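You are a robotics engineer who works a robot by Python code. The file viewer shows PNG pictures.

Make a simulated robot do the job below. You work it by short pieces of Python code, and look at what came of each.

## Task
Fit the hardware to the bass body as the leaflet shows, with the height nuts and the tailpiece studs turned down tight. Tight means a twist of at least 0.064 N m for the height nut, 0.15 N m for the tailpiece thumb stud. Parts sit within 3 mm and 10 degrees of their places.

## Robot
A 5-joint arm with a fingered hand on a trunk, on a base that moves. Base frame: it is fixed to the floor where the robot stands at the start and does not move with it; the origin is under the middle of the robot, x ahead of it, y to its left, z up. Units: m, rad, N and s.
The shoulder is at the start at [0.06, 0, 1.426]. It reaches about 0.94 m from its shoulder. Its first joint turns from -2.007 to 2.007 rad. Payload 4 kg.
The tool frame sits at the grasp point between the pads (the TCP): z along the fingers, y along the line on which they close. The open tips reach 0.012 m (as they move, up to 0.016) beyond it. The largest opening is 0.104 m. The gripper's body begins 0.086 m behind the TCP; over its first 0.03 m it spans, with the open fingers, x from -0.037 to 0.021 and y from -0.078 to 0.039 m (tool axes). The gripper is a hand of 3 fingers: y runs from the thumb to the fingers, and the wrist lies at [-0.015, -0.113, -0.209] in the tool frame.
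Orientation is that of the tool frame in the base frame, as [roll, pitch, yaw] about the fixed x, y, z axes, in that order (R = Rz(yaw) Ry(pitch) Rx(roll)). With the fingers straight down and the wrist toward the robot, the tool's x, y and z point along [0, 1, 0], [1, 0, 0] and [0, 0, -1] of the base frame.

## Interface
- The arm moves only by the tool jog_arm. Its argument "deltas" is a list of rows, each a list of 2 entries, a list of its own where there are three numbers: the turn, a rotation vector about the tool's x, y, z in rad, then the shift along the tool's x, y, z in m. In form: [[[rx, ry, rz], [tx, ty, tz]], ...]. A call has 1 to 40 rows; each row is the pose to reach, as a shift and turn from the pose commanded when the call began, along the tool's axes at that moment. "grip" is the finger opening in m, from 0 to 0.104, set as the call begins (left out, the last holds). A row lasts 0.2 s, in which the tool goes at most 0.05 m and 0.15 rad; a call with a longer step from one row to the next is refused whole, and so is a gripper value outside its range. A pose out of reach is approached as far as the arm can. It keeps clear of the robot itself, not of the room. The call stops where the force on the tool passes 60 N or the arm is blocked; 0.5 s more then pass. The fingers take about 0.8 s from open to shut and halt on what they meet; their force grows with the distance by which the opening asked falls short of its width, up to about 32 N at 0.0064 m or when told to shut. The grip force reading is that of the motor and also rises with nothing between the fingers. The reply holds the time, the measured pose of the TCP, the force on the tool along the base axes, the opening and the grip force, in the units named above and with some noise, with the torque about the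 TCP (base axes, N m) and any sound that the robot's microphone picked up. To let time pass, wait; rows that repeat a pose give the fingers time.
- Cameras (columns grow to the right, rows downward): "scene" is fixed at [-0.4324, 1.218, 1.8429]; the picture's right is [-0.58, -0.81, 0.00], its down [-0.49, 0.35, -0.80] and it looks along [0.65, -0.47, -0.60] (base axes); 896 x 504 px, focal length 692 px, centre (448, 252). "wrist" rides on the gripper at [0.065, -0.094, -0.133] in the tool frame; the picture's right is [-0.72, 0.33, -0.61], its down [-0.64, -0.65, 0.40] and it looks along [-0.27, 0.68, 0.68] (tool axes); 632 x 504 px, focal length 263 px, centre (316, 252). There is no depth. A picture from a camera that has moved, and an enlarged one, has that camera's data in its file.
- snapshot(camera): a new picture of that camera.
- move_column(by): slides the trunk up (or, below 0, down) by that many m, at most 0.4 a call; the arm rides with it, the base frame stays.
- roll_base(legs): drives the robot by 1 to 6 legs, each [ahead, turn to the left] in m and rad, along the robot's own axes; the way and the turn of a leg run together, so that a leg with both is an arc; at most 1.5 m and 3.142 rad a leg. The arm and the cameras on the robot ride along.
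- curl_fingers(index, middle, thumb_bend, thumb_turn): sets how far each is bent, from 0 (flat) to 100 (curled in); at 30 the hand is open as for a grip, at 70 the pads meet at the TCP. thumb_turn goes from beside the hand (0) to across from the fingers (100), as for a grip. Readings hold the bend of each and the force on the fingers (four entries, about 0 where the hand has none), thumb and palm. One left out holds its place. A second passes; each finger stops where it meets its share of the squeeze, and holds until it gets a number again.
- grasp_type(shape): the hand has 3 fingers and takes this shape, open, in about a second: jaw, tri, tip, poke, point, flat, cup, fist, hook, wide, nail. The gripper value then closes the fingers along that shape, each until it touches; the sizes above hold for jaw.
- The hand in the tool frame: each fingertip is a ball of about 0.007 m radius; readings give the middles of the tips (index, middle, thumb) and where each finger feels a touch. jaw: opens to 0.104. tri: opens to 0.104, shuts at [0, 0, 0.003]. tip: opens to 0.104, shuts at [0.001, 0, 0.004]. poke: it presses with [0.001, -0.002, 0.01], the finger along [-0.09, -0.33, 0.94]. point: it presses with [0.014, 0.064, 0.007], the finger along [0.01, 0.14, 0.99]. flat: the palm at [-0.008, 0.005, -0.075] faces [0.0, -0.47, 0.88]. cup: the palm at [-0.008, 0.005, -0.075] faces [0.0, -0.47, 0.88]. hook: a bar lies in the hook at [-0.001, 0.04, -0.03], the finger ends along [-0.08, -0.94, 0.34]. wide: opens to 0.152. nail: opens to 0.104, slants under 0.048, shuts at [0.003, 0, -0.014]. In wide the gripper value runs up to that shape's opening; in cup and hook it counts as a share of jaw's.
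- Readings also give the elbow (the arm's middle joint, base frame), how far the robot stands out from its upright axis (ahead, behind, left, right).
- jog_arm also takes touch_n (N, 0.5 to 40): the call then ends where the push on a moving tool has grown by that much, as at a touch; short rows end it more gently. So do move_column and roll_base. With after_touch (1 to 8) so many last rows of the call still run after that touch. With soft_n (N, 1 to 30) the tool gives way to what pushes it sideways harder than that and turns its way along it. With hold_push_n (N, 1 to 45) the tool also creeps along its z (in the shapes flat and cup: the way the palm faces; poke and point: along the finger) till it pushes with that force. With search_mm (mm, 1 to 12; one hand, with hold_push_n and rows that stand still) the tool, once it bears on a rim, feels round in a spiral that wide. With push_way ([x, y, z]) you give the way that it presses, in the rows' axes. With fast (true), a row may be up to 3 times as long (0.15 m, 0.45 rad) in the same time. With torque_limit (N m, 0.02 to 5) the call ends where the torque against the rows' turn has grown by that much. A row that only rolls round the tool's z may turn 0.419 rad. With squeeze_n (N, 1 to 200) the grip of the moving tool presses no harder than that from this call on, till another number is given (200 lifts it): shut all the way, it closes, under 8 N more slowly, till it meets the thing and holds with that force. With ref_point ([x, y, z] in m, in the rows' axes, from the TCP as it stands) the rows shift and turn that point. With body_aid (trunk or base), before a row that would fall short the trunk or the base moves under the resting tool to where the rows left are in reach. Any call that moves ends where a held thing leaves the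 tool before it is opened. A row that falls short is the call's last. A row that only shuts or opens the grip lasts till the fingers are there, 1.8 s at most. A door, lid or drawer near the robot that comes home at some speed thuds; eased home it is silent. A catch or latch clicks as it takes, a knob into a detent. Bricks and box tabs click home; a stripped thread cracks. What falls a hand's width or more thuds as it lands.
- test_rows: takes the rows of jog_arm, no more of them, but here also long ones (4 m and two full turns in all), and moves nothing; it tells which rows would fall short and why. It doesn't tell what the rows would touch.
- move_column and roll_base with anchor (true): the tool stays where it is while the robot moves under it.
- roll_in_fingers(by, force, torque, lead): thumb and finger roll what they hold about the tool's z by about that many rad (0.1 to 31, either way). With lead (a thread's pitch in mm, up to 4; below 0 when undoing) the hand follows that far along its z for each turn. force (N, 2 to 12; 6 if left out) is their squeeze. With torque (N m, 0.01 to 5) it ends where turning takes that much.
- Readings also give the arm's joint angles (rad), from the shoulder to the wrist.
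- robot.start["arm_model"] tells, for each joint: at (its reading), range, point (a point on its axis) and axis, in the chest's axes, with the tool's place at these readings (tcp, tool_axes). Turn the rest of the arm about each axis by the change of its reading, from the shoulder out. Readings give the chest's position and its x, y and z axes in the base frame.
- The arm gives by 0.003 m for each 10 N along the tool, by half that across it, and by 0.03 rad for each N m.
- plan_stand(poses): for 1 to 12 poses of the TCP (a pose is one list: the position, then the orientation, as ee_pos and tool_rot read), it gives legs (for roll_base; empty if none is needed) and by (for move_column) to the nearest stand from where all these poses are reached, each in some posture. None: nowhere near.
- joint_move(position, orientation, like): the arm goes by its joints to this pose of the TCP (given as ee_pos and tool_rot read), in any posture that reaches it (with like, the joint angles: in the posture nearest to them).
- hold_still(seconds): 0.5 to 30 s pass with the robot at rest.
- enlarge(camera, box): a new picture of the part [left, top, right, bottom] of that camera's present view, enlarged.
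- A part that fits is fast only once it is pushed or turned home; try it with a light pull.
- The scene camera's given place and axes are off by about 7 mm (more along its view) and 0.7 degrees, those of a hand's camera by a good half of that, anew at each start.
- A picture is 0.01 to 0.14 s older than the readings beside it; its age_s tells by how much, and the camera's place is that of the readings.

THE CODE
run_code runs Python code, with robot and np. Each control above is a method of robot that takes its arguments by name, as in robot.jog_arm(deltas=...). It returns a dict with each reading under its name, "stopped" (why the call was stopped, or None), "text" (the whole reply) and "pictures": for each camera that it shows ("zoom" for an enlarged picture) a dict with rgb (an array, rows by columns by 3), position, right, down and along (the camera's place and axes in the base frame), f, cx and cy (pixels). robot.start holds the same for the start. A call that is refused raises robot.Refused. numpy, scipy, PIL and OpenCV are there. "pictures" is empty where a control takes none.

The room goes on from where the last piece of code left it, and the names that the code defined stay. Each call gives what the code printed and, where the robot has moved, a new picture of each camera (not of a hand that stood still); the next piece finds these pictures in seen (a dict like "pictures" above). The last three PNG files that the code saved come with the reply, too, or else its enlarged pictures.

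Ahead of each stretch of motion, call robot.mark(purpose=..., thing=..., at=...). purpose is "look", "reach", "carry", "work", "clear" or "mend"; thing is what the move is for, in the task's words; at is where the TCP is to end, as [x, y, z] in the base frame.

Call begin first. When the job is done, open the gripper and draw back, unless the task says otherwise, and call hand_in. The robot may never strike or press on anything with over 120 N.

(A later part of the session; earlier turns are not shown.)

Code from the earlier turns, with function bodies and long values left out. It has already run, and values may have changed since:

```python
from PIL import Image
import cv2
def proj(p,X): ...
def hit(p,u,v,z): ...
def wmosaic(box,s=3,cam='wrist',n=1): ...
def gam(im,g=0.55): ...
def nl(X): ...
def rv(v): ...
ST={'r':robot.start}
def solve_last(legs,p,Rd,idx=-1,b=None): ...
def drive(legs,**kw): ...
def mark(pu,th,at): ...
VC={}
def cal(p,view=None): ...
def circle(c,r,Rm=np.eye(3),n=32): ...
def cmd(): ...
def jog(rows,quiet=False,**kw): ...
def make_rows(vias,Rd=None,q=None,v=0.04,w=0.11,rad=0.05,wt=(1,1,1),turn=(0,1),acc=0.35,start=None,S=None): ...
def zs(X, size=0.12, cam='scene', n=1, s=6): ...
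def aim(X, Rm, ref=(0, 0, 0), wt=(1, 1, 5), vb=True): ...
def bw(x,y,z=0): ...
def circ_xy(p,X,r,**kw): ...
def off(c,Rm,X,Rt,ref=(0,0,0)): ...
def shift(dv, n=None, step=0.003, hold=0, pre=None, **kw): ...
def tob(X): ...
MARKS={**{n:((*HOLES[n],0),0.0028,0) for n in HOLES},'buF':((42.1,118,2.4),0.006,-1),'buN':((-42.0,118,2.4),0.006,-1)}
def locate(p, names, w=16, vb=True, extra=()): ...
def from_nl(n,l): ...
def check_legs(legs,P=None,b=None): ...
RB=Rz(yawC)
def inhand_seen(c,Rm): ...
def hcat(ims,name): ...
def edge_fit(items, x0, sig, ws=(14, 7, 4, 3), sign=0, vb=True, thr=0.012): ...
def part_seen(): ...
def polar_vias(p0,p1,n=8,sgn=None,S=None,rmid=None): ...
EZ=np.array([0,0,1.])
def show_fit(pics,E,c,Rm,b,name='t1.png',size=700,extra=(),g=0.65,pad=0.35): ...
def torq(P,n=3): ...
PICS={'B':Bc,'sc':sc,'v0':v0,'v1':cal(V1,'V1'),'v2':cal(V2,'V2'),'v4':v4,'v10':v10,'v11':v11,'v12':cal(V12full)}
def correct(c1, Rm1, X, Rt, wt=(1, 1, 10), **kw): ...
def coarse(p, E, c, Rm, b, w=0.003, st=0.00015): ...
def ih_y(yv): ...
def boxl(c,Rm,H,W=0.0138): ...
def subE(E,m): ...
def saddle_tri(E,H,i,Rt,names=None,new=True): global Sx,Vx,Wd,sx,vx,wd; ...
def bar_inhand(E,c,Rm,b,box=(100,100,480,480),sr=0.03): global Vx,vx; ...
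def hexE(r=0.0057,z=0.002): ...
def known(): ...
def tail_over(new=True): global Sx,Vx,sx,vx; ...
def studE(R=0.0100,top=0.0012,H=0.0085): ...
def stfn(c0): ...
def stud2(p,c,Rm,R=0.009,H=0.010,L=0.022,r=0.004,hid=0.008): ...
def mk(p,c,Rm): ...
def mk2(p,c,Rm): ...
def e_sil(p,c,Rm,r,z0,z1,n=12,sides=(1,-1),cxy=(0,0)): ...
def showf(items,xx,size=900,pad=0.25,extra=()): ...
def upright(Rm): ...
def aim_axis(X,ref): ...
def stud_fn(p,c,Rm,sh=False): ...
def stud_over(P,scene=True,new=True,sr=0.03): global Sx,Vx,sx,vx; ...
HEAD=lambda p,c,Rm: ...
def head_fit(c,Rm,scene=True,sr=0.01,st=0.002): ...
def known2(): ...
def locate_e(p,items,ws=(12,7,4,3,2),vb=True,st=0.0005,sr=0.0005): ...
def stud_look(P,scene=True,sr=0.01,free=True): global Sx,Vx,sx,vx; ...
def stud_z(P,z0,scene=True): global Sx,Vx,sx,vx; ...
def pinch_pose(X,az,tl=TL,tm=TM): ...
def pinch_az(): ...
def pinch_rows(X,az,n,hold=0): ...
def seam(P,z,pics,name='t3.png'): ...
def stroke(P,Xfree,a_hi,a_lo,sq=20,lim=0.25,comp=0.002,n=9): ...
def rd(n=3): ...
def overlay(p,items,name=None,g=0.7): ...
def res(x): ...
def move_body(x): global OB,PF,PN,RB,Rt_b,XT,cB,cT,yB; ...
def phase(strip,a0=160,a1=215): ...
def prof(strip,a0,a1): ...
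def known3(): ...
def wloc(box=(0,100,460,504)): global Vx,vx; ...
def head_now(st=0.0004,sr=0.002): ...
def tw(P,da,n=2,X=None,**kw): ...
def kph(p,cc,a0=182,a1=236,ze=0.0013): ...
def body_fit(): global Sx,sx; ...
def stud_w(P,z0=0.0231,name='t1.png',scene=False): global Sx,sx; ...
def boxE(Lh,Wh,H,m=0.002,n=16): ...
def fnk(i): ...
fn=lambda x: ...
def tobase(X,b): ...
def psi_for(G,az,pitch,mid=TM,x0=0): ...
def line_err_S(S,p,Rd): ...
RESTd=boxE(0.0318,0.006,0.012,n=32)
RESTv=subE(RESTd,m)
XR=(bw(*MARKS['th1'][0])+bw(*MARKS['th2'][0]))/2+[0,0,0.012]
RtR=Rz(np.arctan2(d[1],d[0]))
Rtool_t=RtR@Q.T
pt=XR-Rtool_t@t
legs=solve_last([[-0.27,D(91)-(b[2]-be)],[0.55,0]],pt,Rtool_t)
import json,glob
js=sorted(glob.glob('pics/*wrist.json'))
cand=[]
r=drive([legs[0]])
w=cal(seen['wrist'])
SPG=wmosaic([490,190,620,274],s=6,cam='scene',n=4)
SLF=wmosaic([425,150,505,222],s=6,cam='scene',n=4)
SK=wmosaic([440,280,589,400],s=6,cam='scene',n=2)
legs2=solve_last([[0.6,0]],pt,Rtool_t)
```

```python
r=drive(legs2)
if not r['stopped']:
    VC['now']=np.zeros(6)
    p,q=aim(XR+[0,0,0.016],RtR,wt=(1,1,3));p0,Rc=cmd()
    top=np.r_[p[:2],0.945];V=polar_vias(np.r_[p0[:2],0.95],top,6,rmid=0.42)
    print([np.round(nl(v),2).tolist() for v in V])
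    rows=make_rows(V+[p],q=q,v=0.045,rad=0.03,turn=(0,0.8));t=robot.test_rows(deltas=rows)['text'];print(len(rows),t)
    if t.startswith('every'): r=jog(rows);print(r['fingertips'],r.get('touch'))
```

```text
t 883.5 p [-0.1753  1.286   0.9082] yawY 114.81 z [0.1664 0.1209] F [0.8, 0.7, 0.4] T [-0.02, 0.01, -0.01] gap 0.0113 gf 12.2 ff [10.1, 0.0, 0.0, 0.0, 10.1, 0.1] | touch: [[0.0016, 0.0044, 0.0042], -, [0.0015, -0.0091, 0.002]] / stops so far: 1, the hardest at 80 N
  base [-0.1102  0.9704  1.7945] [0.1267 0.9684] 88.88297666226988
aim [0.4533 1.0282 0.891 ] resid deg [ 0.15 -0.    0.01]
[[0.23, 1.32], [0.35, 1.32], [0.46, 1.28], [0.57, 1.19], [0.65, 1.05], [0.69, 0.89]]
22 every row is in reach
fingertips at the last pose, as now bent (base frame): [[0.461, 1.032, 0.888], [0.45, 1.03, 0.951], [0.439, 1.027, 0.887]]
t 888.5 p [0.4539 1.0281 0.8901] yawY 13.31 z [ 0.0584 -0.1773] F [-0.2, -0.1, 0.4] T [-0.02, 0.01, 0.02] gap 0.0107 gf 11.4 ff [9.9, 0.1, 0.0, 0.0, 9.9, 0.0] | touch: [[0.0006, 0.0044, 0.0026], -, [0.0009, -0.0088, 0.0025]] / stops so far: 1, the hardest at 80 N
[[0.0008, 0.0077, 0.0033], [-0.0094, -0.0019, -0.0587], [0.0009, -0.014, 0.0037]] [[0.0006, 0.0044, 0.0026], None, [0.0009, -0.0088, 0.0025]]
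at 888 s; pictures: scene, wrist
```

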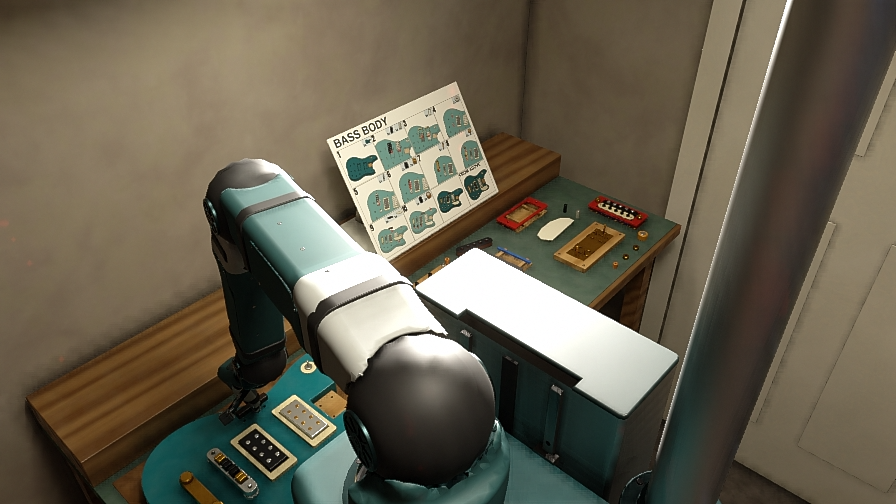

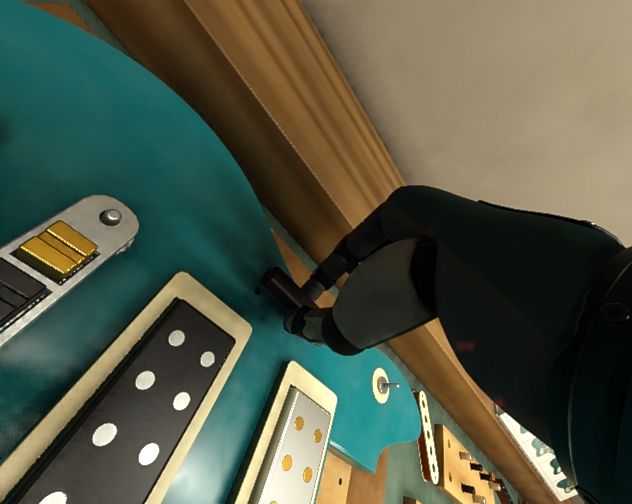

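```python
SPG2=wmosaic([490,190,639,274],s=6,cam='scene',n=4);PICS['spg2']=cal(SPG2)
Vx=wmosaic([60,220,400,504],s=4);vx=locate(Vx,[n for n in MARKS if n.startswith(('dB','dN'))]+['th1'],w=30)
Sx=zs(XR,0.13,n=3);sx=cal(Sx)
c,Rm=part_seen();print('by hand',end=' ');off(c,Rm,XR,RtR)
ims=[]
for p_ in(vx,sx):
    show_fit([p_],RESTd,c,Rm,0.002,name='t1.png',size=950,g=0.5,pad=0.3,extra=[circle(bw(*MARKS[n][0]),0.0028) for n in('th1','th2')]+[np.array([c+Rm@[s*0.022,0,-0.012],c+Rm@[s*0.022,0,-0.019]]) for s in(1,-1)]);ims.append(np.array(Image.open('t1.png')))
hcat(ims,'t1.png')
```

```text
miss dB00
  miss dB01
  miss dN00
  miss dN01
  miss dN10
  miss dN11
  locate [ 0.63  2.18 -0.23 -0.05 -0.35  1.39] res [-0.9  0.4 -0.4 -0.4 -0.3  0.6  0.2 -0.1 -0.   0.7  0.6  0.  -0.1 -0.5  0.2 -0.9  0.3 -0.1  0.5 -0.7  0.2  1.2]
by hand off mm (body axes) [ 1.44 -0.22 15.97] deg [ 0.2  -0.04  0.2 ]
at 888 s; pictures: t1.png
```

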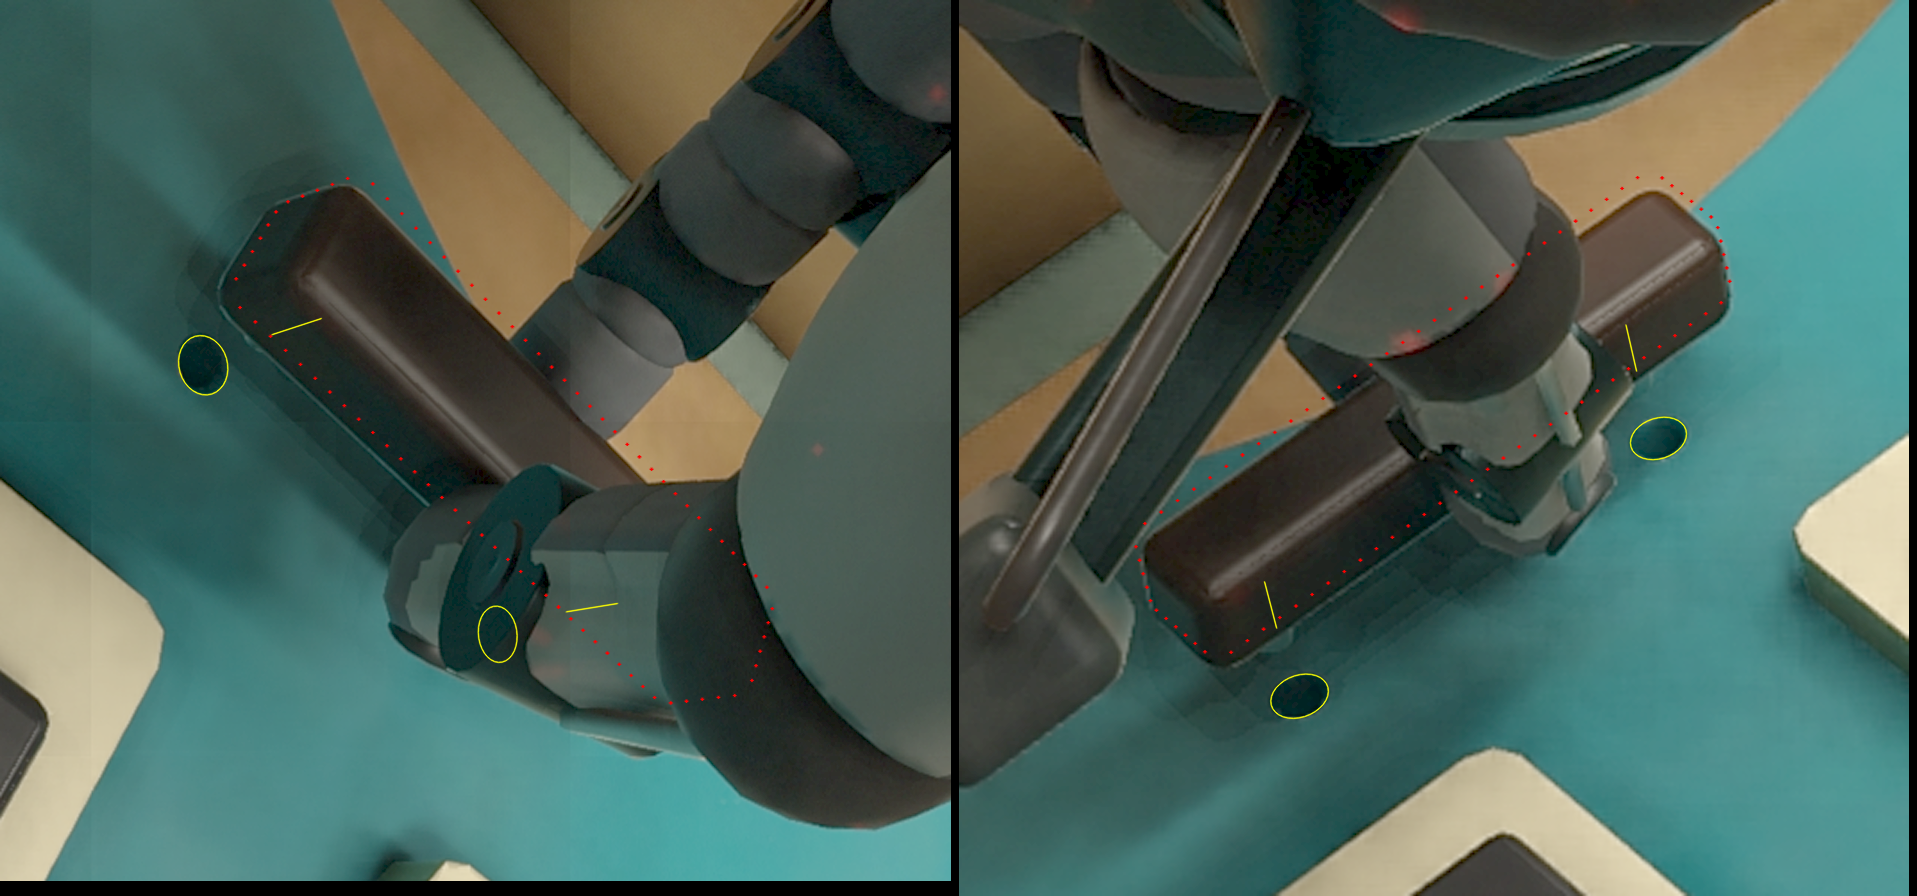

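```python
def vis_s(E):
    x,y,z=E[0].T;return subE(E,((y<0)&(z>-0.001)&((x>0.004)|(x<-0.027)))|((y>0)&(z<-0.011)&((x>0.004)|(x<-0.022)))|(np.abs(x)>0.031))
RESTs=vis_s(RESTd)
def rest_fit(c,Rm,st=0.002,vb=True):
    c1=coarse(vx,RESTv,c,Rm,0.002,w=0.003)
    items=[(vx,lambda x:(RESTv,c1+x[:3],rv(x[3:])@Rm,0.002)),(sx,lambda x:(RESTs,c1+x[:3],rv(x[3:])@Rm,0.002))]
    x=edge_fit(items,np.zeros(6),np.r_[[st]*3,0.02,0.02,0.02],ws=(8,5,3,2),sign=1)
    if vb: showf(items,x,size=950,extra=[circle(bw(*MARKS[n][0]),0.0028) for n in('th1','th2')])
    return c1+x[:3],rv(x[3:])@Rm
c1,R1=rest_fit(c,Rm);off(c1,R1,XR,RtR);ih0=ST['ih'];inhand_seen(c1,R1)
for p_ in(vx,sx):
    v=p_['position']-c1;print(RB.T@v/v[2])
for n in('th1','th2'):
    o=circ_xy(sx,bw(*MARKS[n][0]),0.0028,w=8);print(n,tob(o[0]),o[1])
```

```text
edge fit n 101 inl 97 med 0.3 sd [ 0.5   0.13  0.52  9.32 19.7   5.57]
off mm (body axes) [ 1.13 -0.07 14.3 ] deg [ 0.98 -0.49  0.75]
in hand (seen) mm [ 0.65 -1.22  0.16] [ -9.     9.48 -91.52] lag mm [ 1.44 -0.22 -0.03]
[-0.7953  0.7552  1.    ]
[-0.8486  0.4193  1.    ]
th1 [ 84. -20.  -0.] 0.0028
th2 [ 83.8625 -63.9892   0.    ] 0.002744
at 888 s; pictures: t1.png
```

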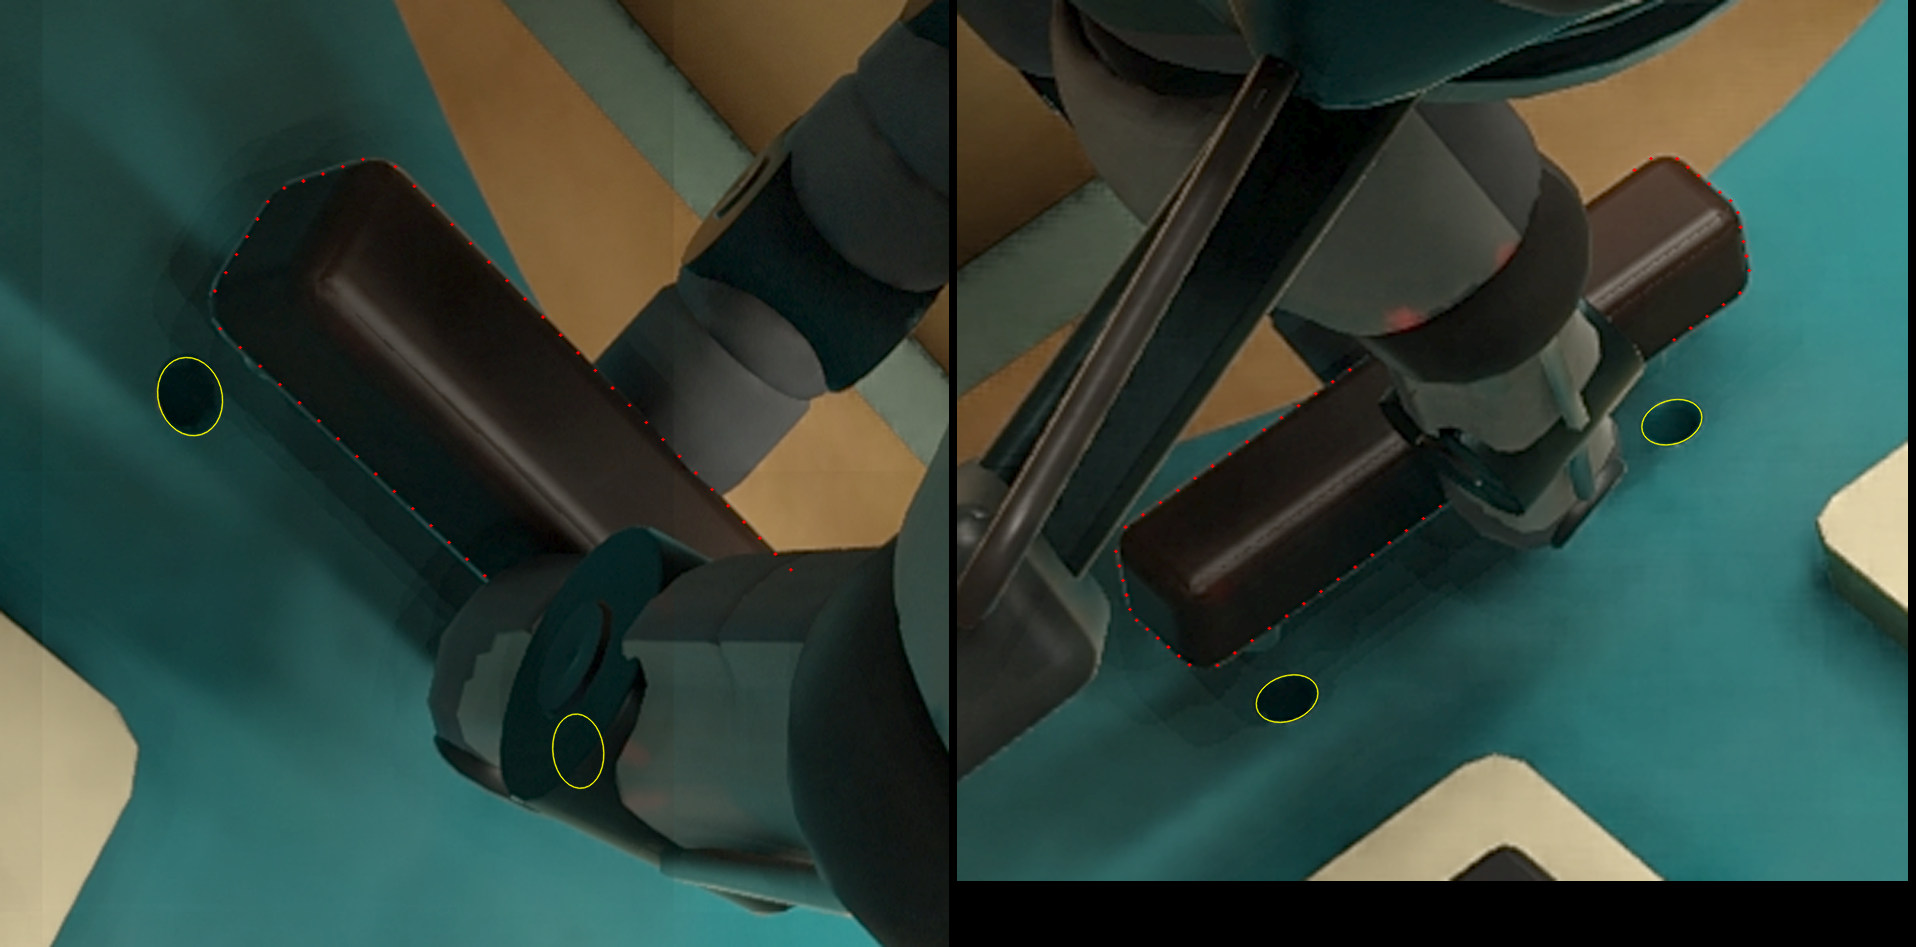

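```python
r=correct(c1,R1,XR+[0,0,0.009],RtR,wt=(1,0.5,3));print(r['fingertips'],r.get('touch'))
def rest_look():
    global Vx,vx,Sx,sx
    Vx=wmosaic([60,220,400,504],s=4);vx=locate(Vx,[n for n in MARKS if n.startswith(('dB','dN'))],w=30,vb=False);Sx=zs(XR,0.13,n=3);sx=cal(Sx)
    c,Rm=part_seen();print('by hand',end=' ');off(c,Rm,XR,RtR)
    c1,R1=rest_fit(c,Rm,st=0.001);off(c1,R1,XR,RtR);inhand_seen(c1,R1)
    for s in(1,-1): print('pin',np.round(tob(c1+R1@[s*0.022,0,-0.019]),2))
    return c1,R1
c1,R1=rest_look()
```

```text
move mm [-1.13  0.06 -5.31] resid deg [ 1.48 -0.35  0.13]
t 889.2 p [0.4538 1.0274 0.8866] yawY 12.80 z [ 0.0509 -0.169 ] F [0.1, -0.2, -1.0] T [0.03, -0.01, -0.01] gap 0.0107 gf 11.9 ff [9.9, 0.0, 0.1, 0.0, 9.9, 0.0] | touch: [[0.0012, 0.0045, 0.0038], -, [0.0008, -0.0093, 0.0029]] / stops so far: 1, the hardest at 80 N
[[0.0008, 0.0077, 0.0033], [-0.0094, -0.0019, -0.0587], [0.0009, -0.014, 0.0037]] [[0.0012, 0.0045, 0.0038], None, [0.0008, -0.0093, 0.0029]]
by hand off mm (body axes) [-0.9   0.62  9.22] deg [ 1.46 -0.3   0.31]
edge fit n 101 inl 92 med 0.23 sd [ 0.46  0.12  0.5   7.5  17.25  4.78]
off mm (body axes) [-0.56  0.4   8.64] deg [ 1.48 -0.44  0.19]
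in hand (seen) mm [ 0.54 -0.88  0.78] [ -9.12   9.4  -91.39] lag mm [0.55 0.41 0.19]
pin [ 83.51 -19.12   2.21]
pin [ 83.66 -63.1    1.07]
at 889 s; pictures: scene, wrist, t1.png
```

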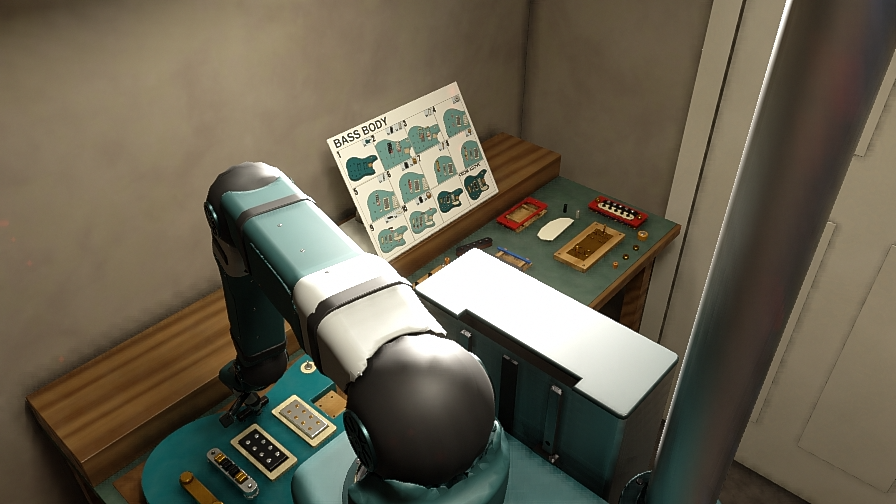

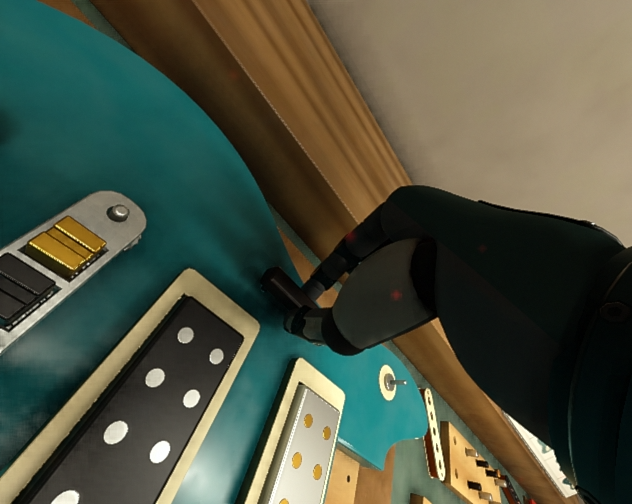

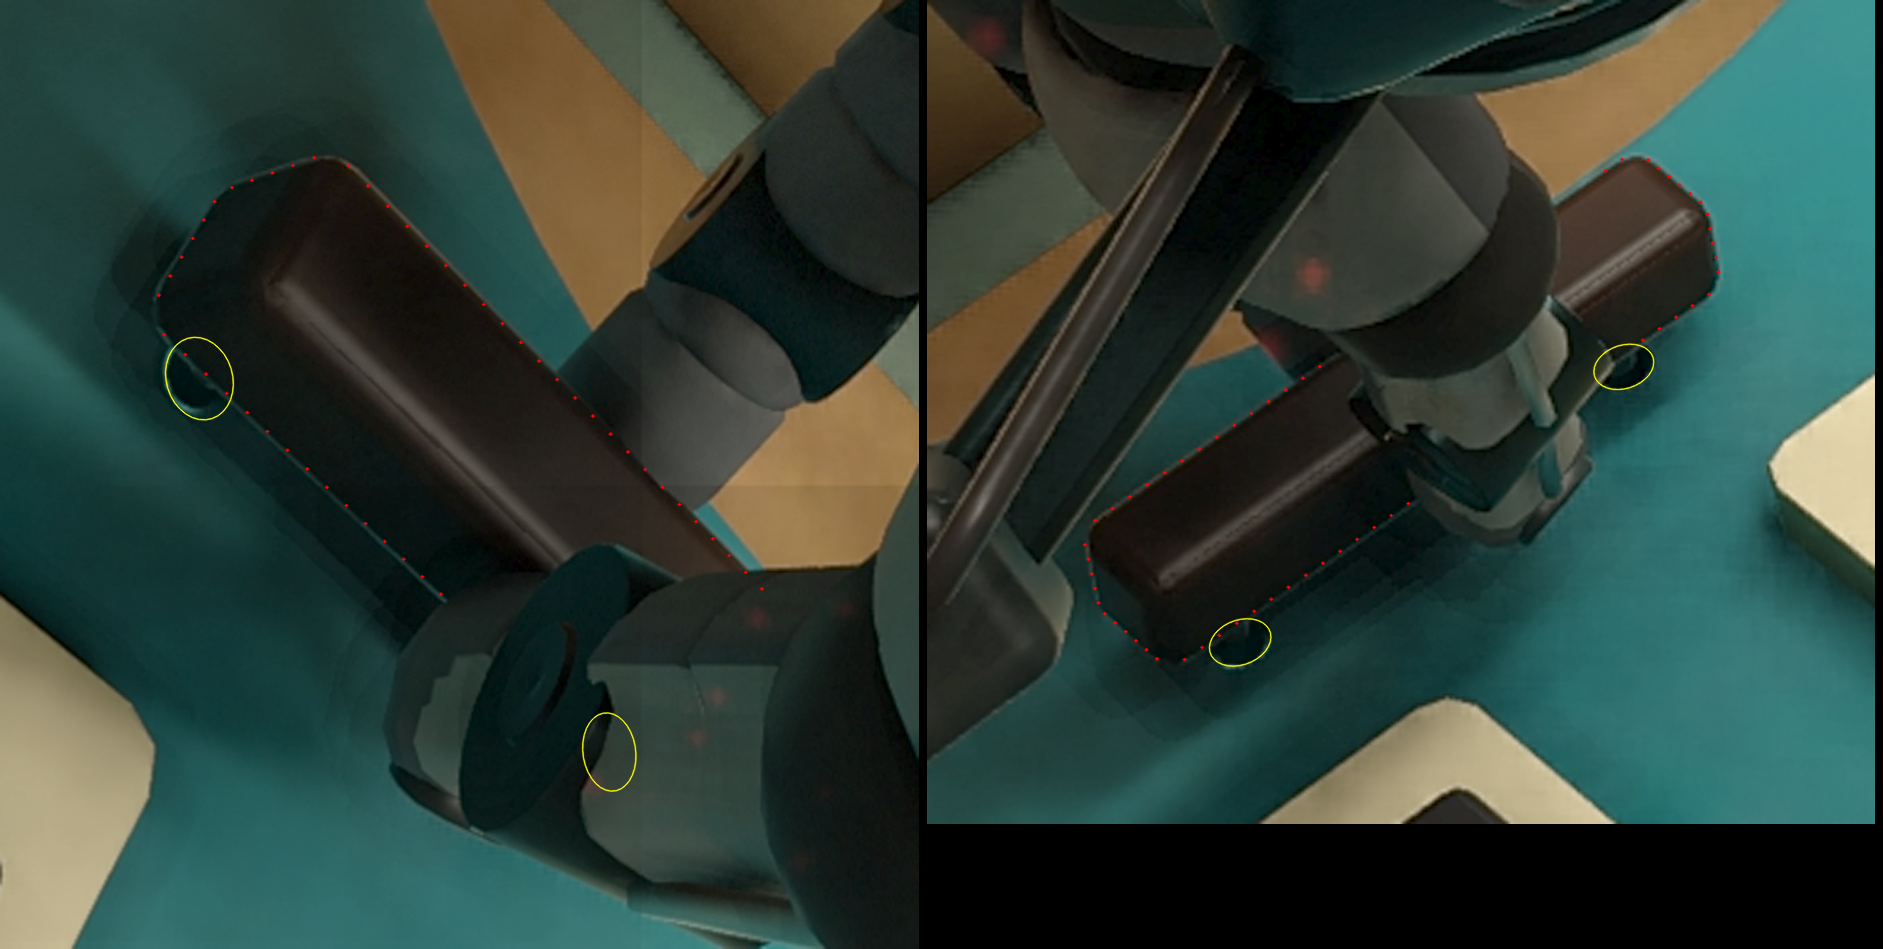

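```python
r=shift([0,0,-0.0095],n=8,pre=RB@np.array([0.0005,-0.0007,0]),touch_n=4);print(r['fingertips'],r.get('touch'))
c1,R1=rest_look()
```

```text
t 891.0 p [0.4526 1.0275 0.8821] yawY 12.69 z [ 0.051 -0.171] F [-0.4, 0.5, 1.5] T [0.0, 0.0, -0.03] gap 0.0107 gf 12.0 ff [10.3, 0.0, 0.1, 0.0, 10.3, 0.0] STOPPED: stopped in row 7: the force on the tool changed by as much as was asked; the commanded pose now lies on the row's line, as far along as the tool got | touch: [[0.001, 0.004, 0.0029], -, [0.0001, -0.009, 0.0032]] / stops so far: 1, the hardest at 80 N / stopped in row 7: the force on the tool changed by as much as was asked; the commanded pose now lies on the row's line, as far along as the tool got
[[0.0008, 0.0077, 0.0033], [-0.0094, -0.0019, -0.0587], [0.0001, -0.0147, 0.0032]] [[0.001, 0.004, 0.0029], None, [0.0001, -0.009, 0.0032]]
by hand off mm (body axes) [ 0.03 -0.88  5.56] deg [ 1.45 -0.41  0.15]
edge fit n 92 inl 84 med 0.3 sd [ 0.42  0.12  0.46  8.26 17.1   5.26]
off mm (body axes) [ 0.09 -1.02  5.59] deg [ 0.53 -0.12  0.53]
in hand (seen) mm [ 0.41 -0.81  0.77] [ -8.22   8.86 -91.84] lag mm [ 0.32 -0.52  1.86]
pin [ 83.93 -20.85  -1.21]
pin [ 84.34 -64.85  -1.61]
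at 891 s; pictures: scene, wrist, t1.png
```

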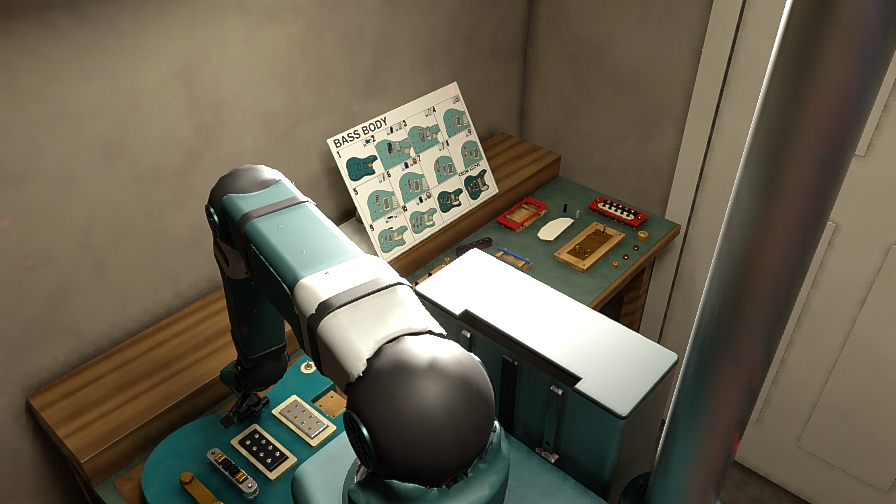

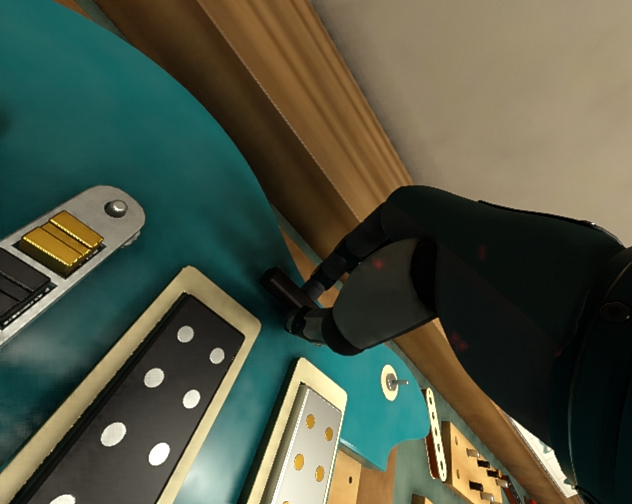

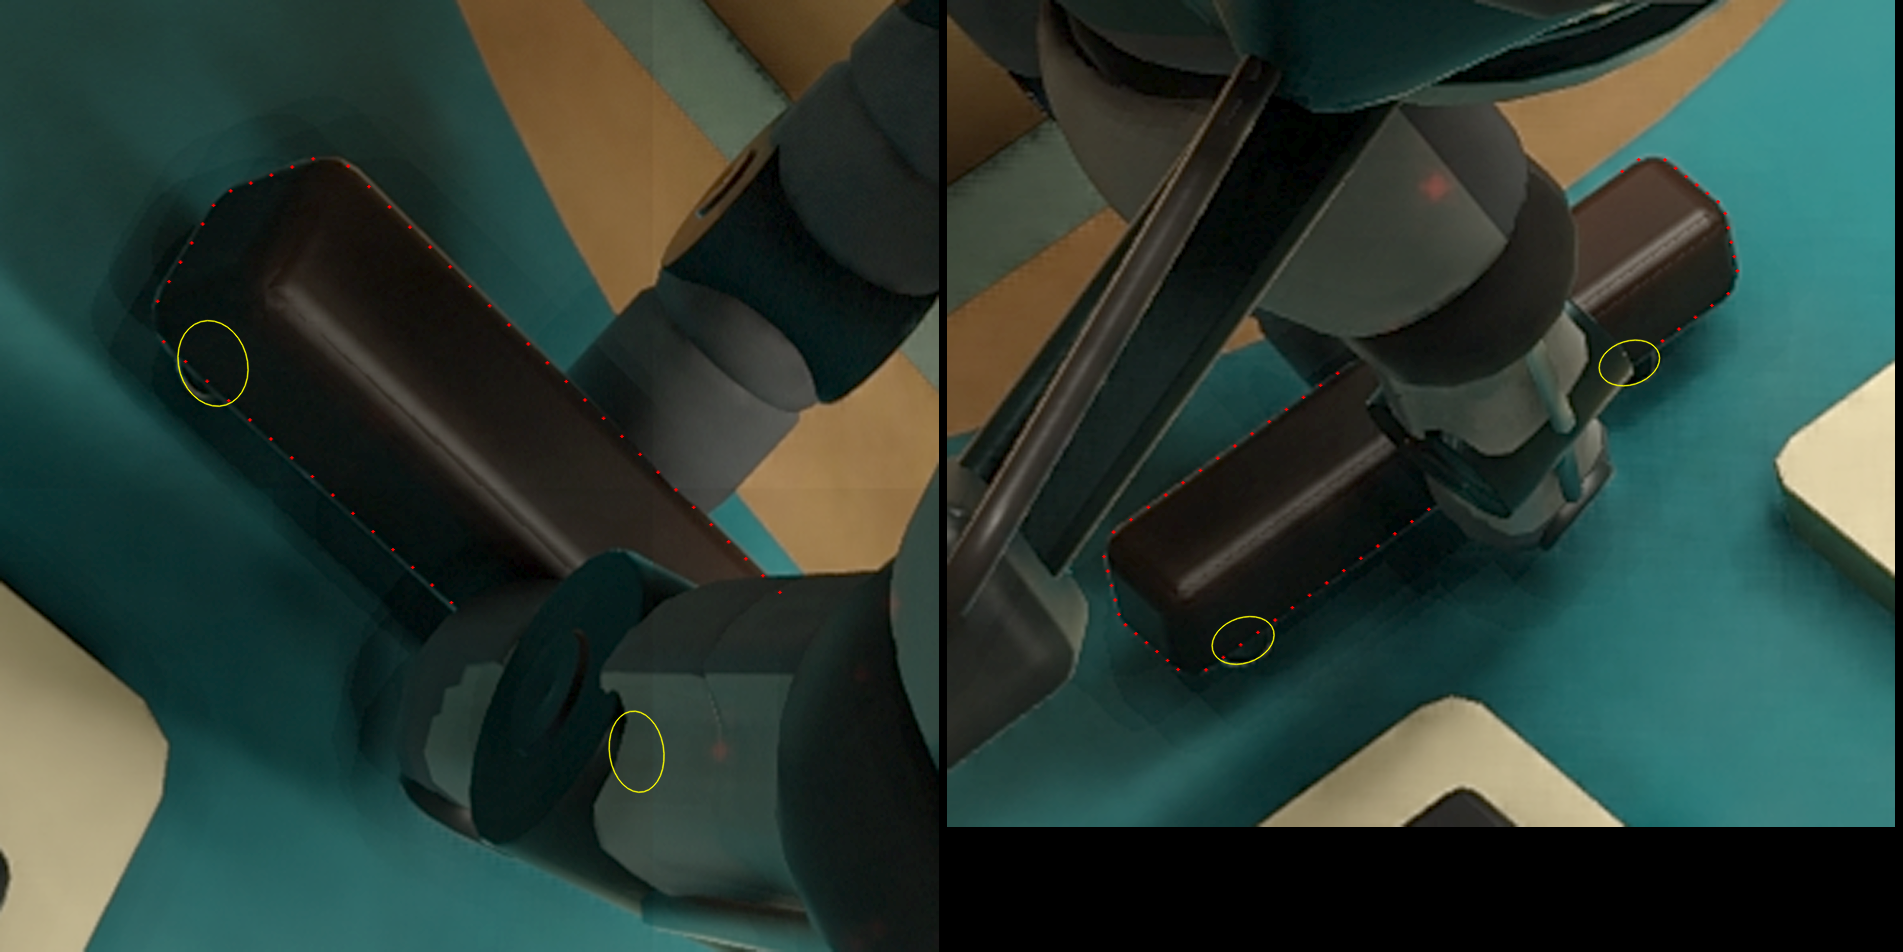

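```python
r=shift([0,0,-0.0048],n=6,pre=RB@np.array([-0.0001,0.0007,0]),touch_n=6);print(r['fingertips'],r.get('touch'))
c1,R1=rest_look()
```

```text
t 892.9 p [0.4534 1.0272 0.8815] yawY 12.69 z [ 0.051 -0.171] F [-0.1, -0.2, 1.3] T [0.04, -0.01, -0.02] gap 0.0097 gf 11.9 ff [10.1, 0.0, 0.1, 0.0, 9.9, 0.1] STOPPED: stopped in row 6: the force on the tool changed by as much as was asked; the commanded pose now lies on the row's line, as far along as the tool got | touch: [[0.0012, 0.0038, 0.0029], -, [0.0003, -0.0084, 0.0029]] / stops so far: 1, the hardest at 80 N / stopped in row 6: the force on the tool changed by as much as was asked; the commanded pose now lies on the row's line, as far along as the tool got
[[0.0008, 0.0077, 0.0033], [-0.0094, -0.0019, -0.0587], [0.0001, -0.0147, 0.0032]] [[0.0012, 0.0038, 0.0029], None, [0.0003, -0.0084, 0.0029]]
by hand off mm (body axes) [-0.07 -0.33  3.91] deg [ 0.49 -0.19  0.55]
edge fit n 88 inl 82 med 0.35 sd [ 0.42  0.12  0.47  8.02 16.82  5.42]
off mm (body axes) [ 0.24 -0.44  3.98] deg [ 0.33 -0.14  0.63]
in hand (seen) mm [ 0.29 -0.49  0.72] [ -8.07   8.76 -91.93] lag mm [ 0.61 -0.63  1.4 ]
pin [ 84.05 -20.33  -2.89]
pin [ 84.53 -64.33  -3.14]
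at 893 s; pictures: scene, wrist, t1.png
```

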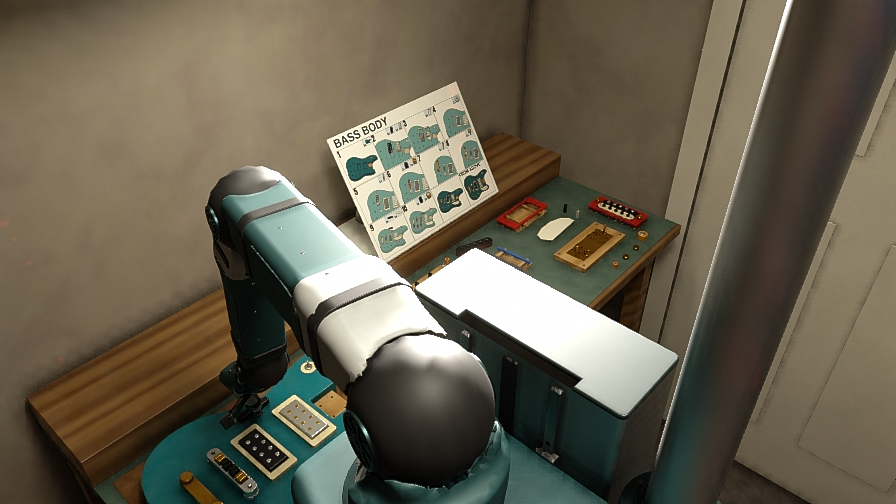

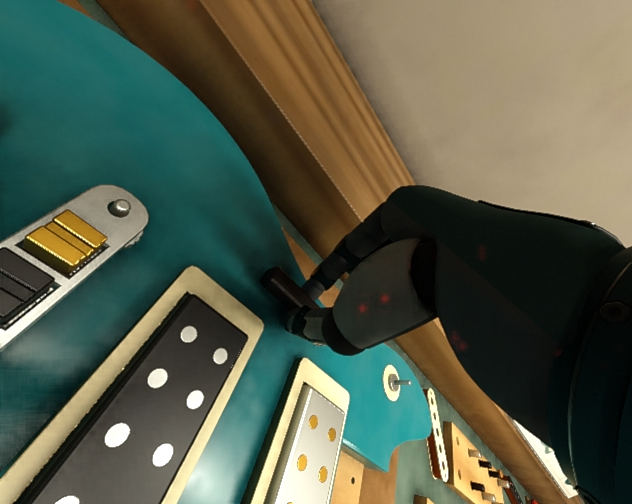

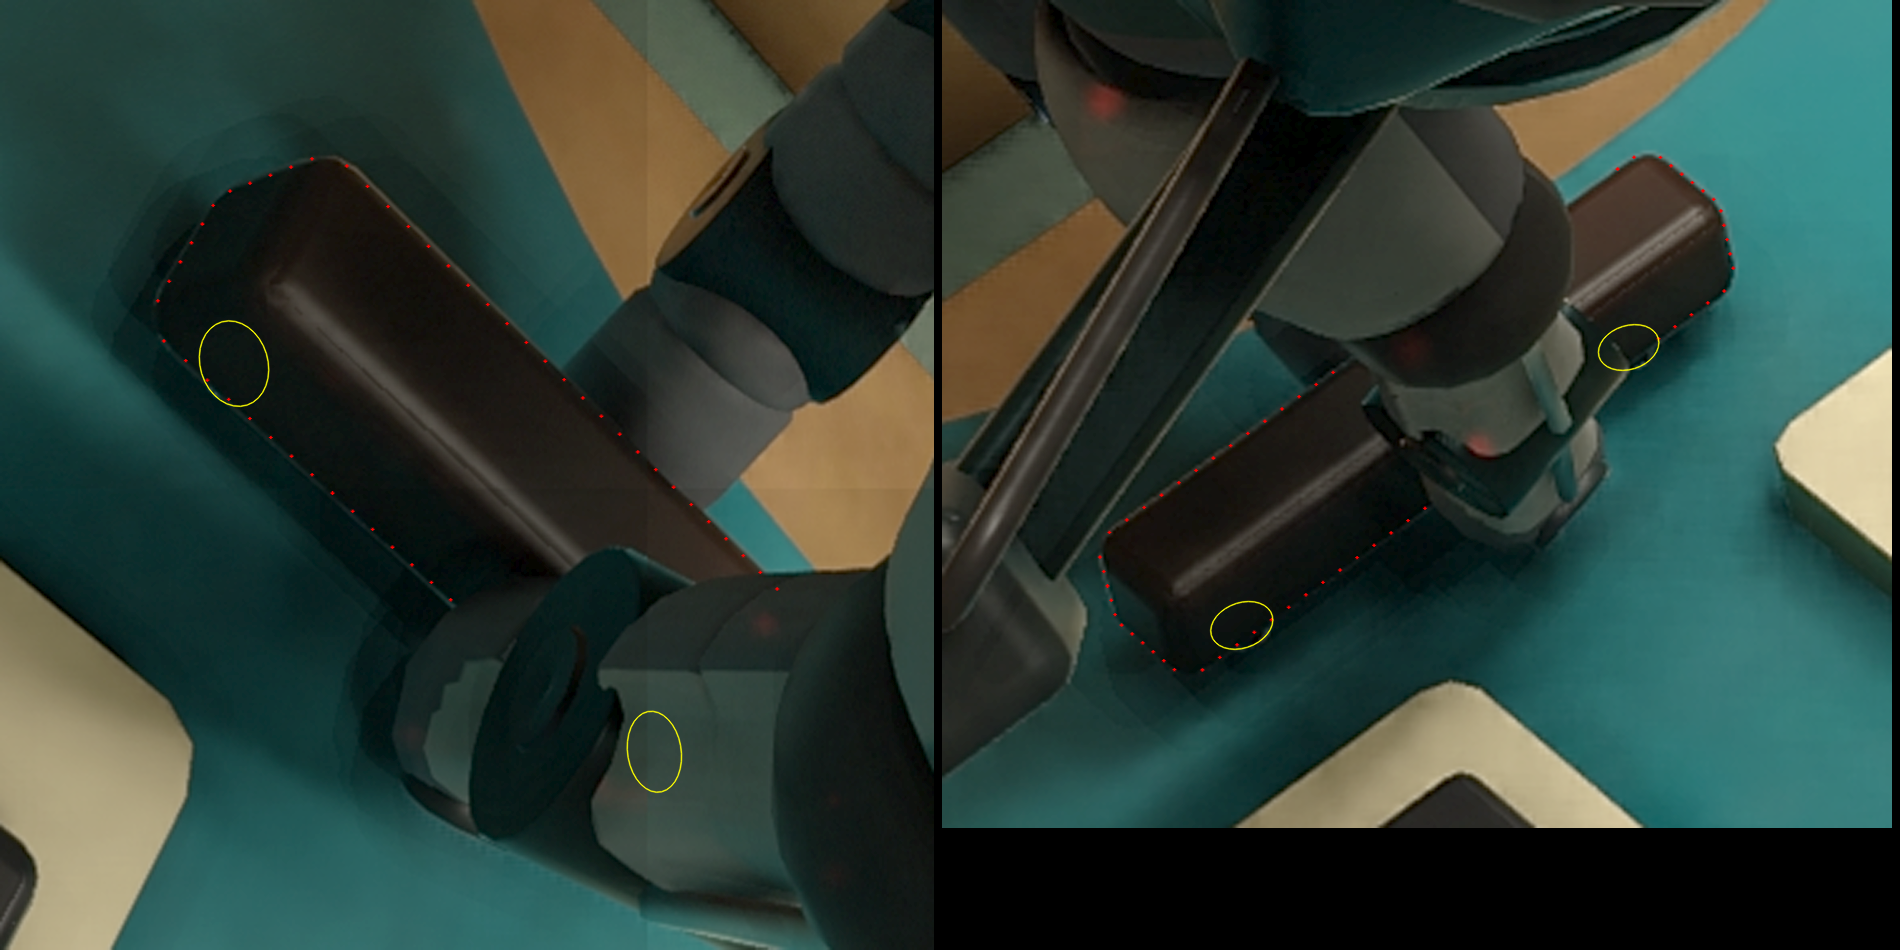

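```python
mark('work','thumb rest',XR)
p0,Rc=cmd();r=jog([[[0,0,0],[0,0,0]]]*2,grip=0.0,squeeze_n=20)
if not r['stopped']:
    p0,Rc=cmd();r=jog([[[0,0,0],[0,0,0]]]*7,hold_push_n=22,push_way=(Rc.T@-EZ).tolist());print(r['fingertips'],r.get('touch'))
c1,R1=rest_look()
```

```text
t 893.7 p [0.4532 1.0277 0.8815] yawY 12.85 z [ 0.0499 -0.1682] F [1.1, -2.7, 2.3] T [0.03, 0.03, -0.01] gap 0.0076 gf 19.7 ff [18.2, 0.0, 0.1, 0.0, 17.7, 0.0] | mean force: [1.27, -0.94, 2.04] / touch: [[0.0007, 0.0043, 0.0035], -, [-0.0001, -0.0079, 0.0034]] / stops so far: 1, the hardest at 80 N
t 895.3 p [0.4529 1.0282 0.8773] yawY 12.77 z [ 0.0531 -0.1705] F [-1.0, 0.2, 22.4] T [-0.02, 0.18, -0.03] gap 0.0071 gf 20.3 ff [21.7, 0.1, 0.1, 0.1, 31.4, 0.0] | mean force: [-0.65, -0.47, 16.73] / touch: [[0.0006, 0.0051, 0.0044], -, [0.0007, -0.0112, 0.0062]] / heard: snap / stops so far: 1, the hardest at 80 N
[[0.0011, 0.0078, 0.0052], [-0.0094, -0.0019, -0.0587], [-0.0008, -0.0136, 0.0026]] [[0.0006, 0.0051, 0.0044], None, [0.0007, -0.0112, 0.0062]]
by hand off mm (body axes) [0.35 0.22 0.47] deg [ 0.4  -0.25  0.61]
edge fit n 68 inl 62 med 0.43 sd [ 0.62  0.18  0.67  9.4  21.28  6.03]
off mm (body axes) [ 0.93 -0.52  0.65] deg [ 0.85 -0.03  0.39]
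in hand (seen) mm [-0.46  0.11  0.69] [ -8.22   9.3  -91.7 ] lag mm [ 0.97 -0.08  9.36]
pin [ 84.79 -20.24  -6.03]
pin [ 85.09 -64.24  -6.68]
at 895 s; pictures: scene, wrist, t1.png
```

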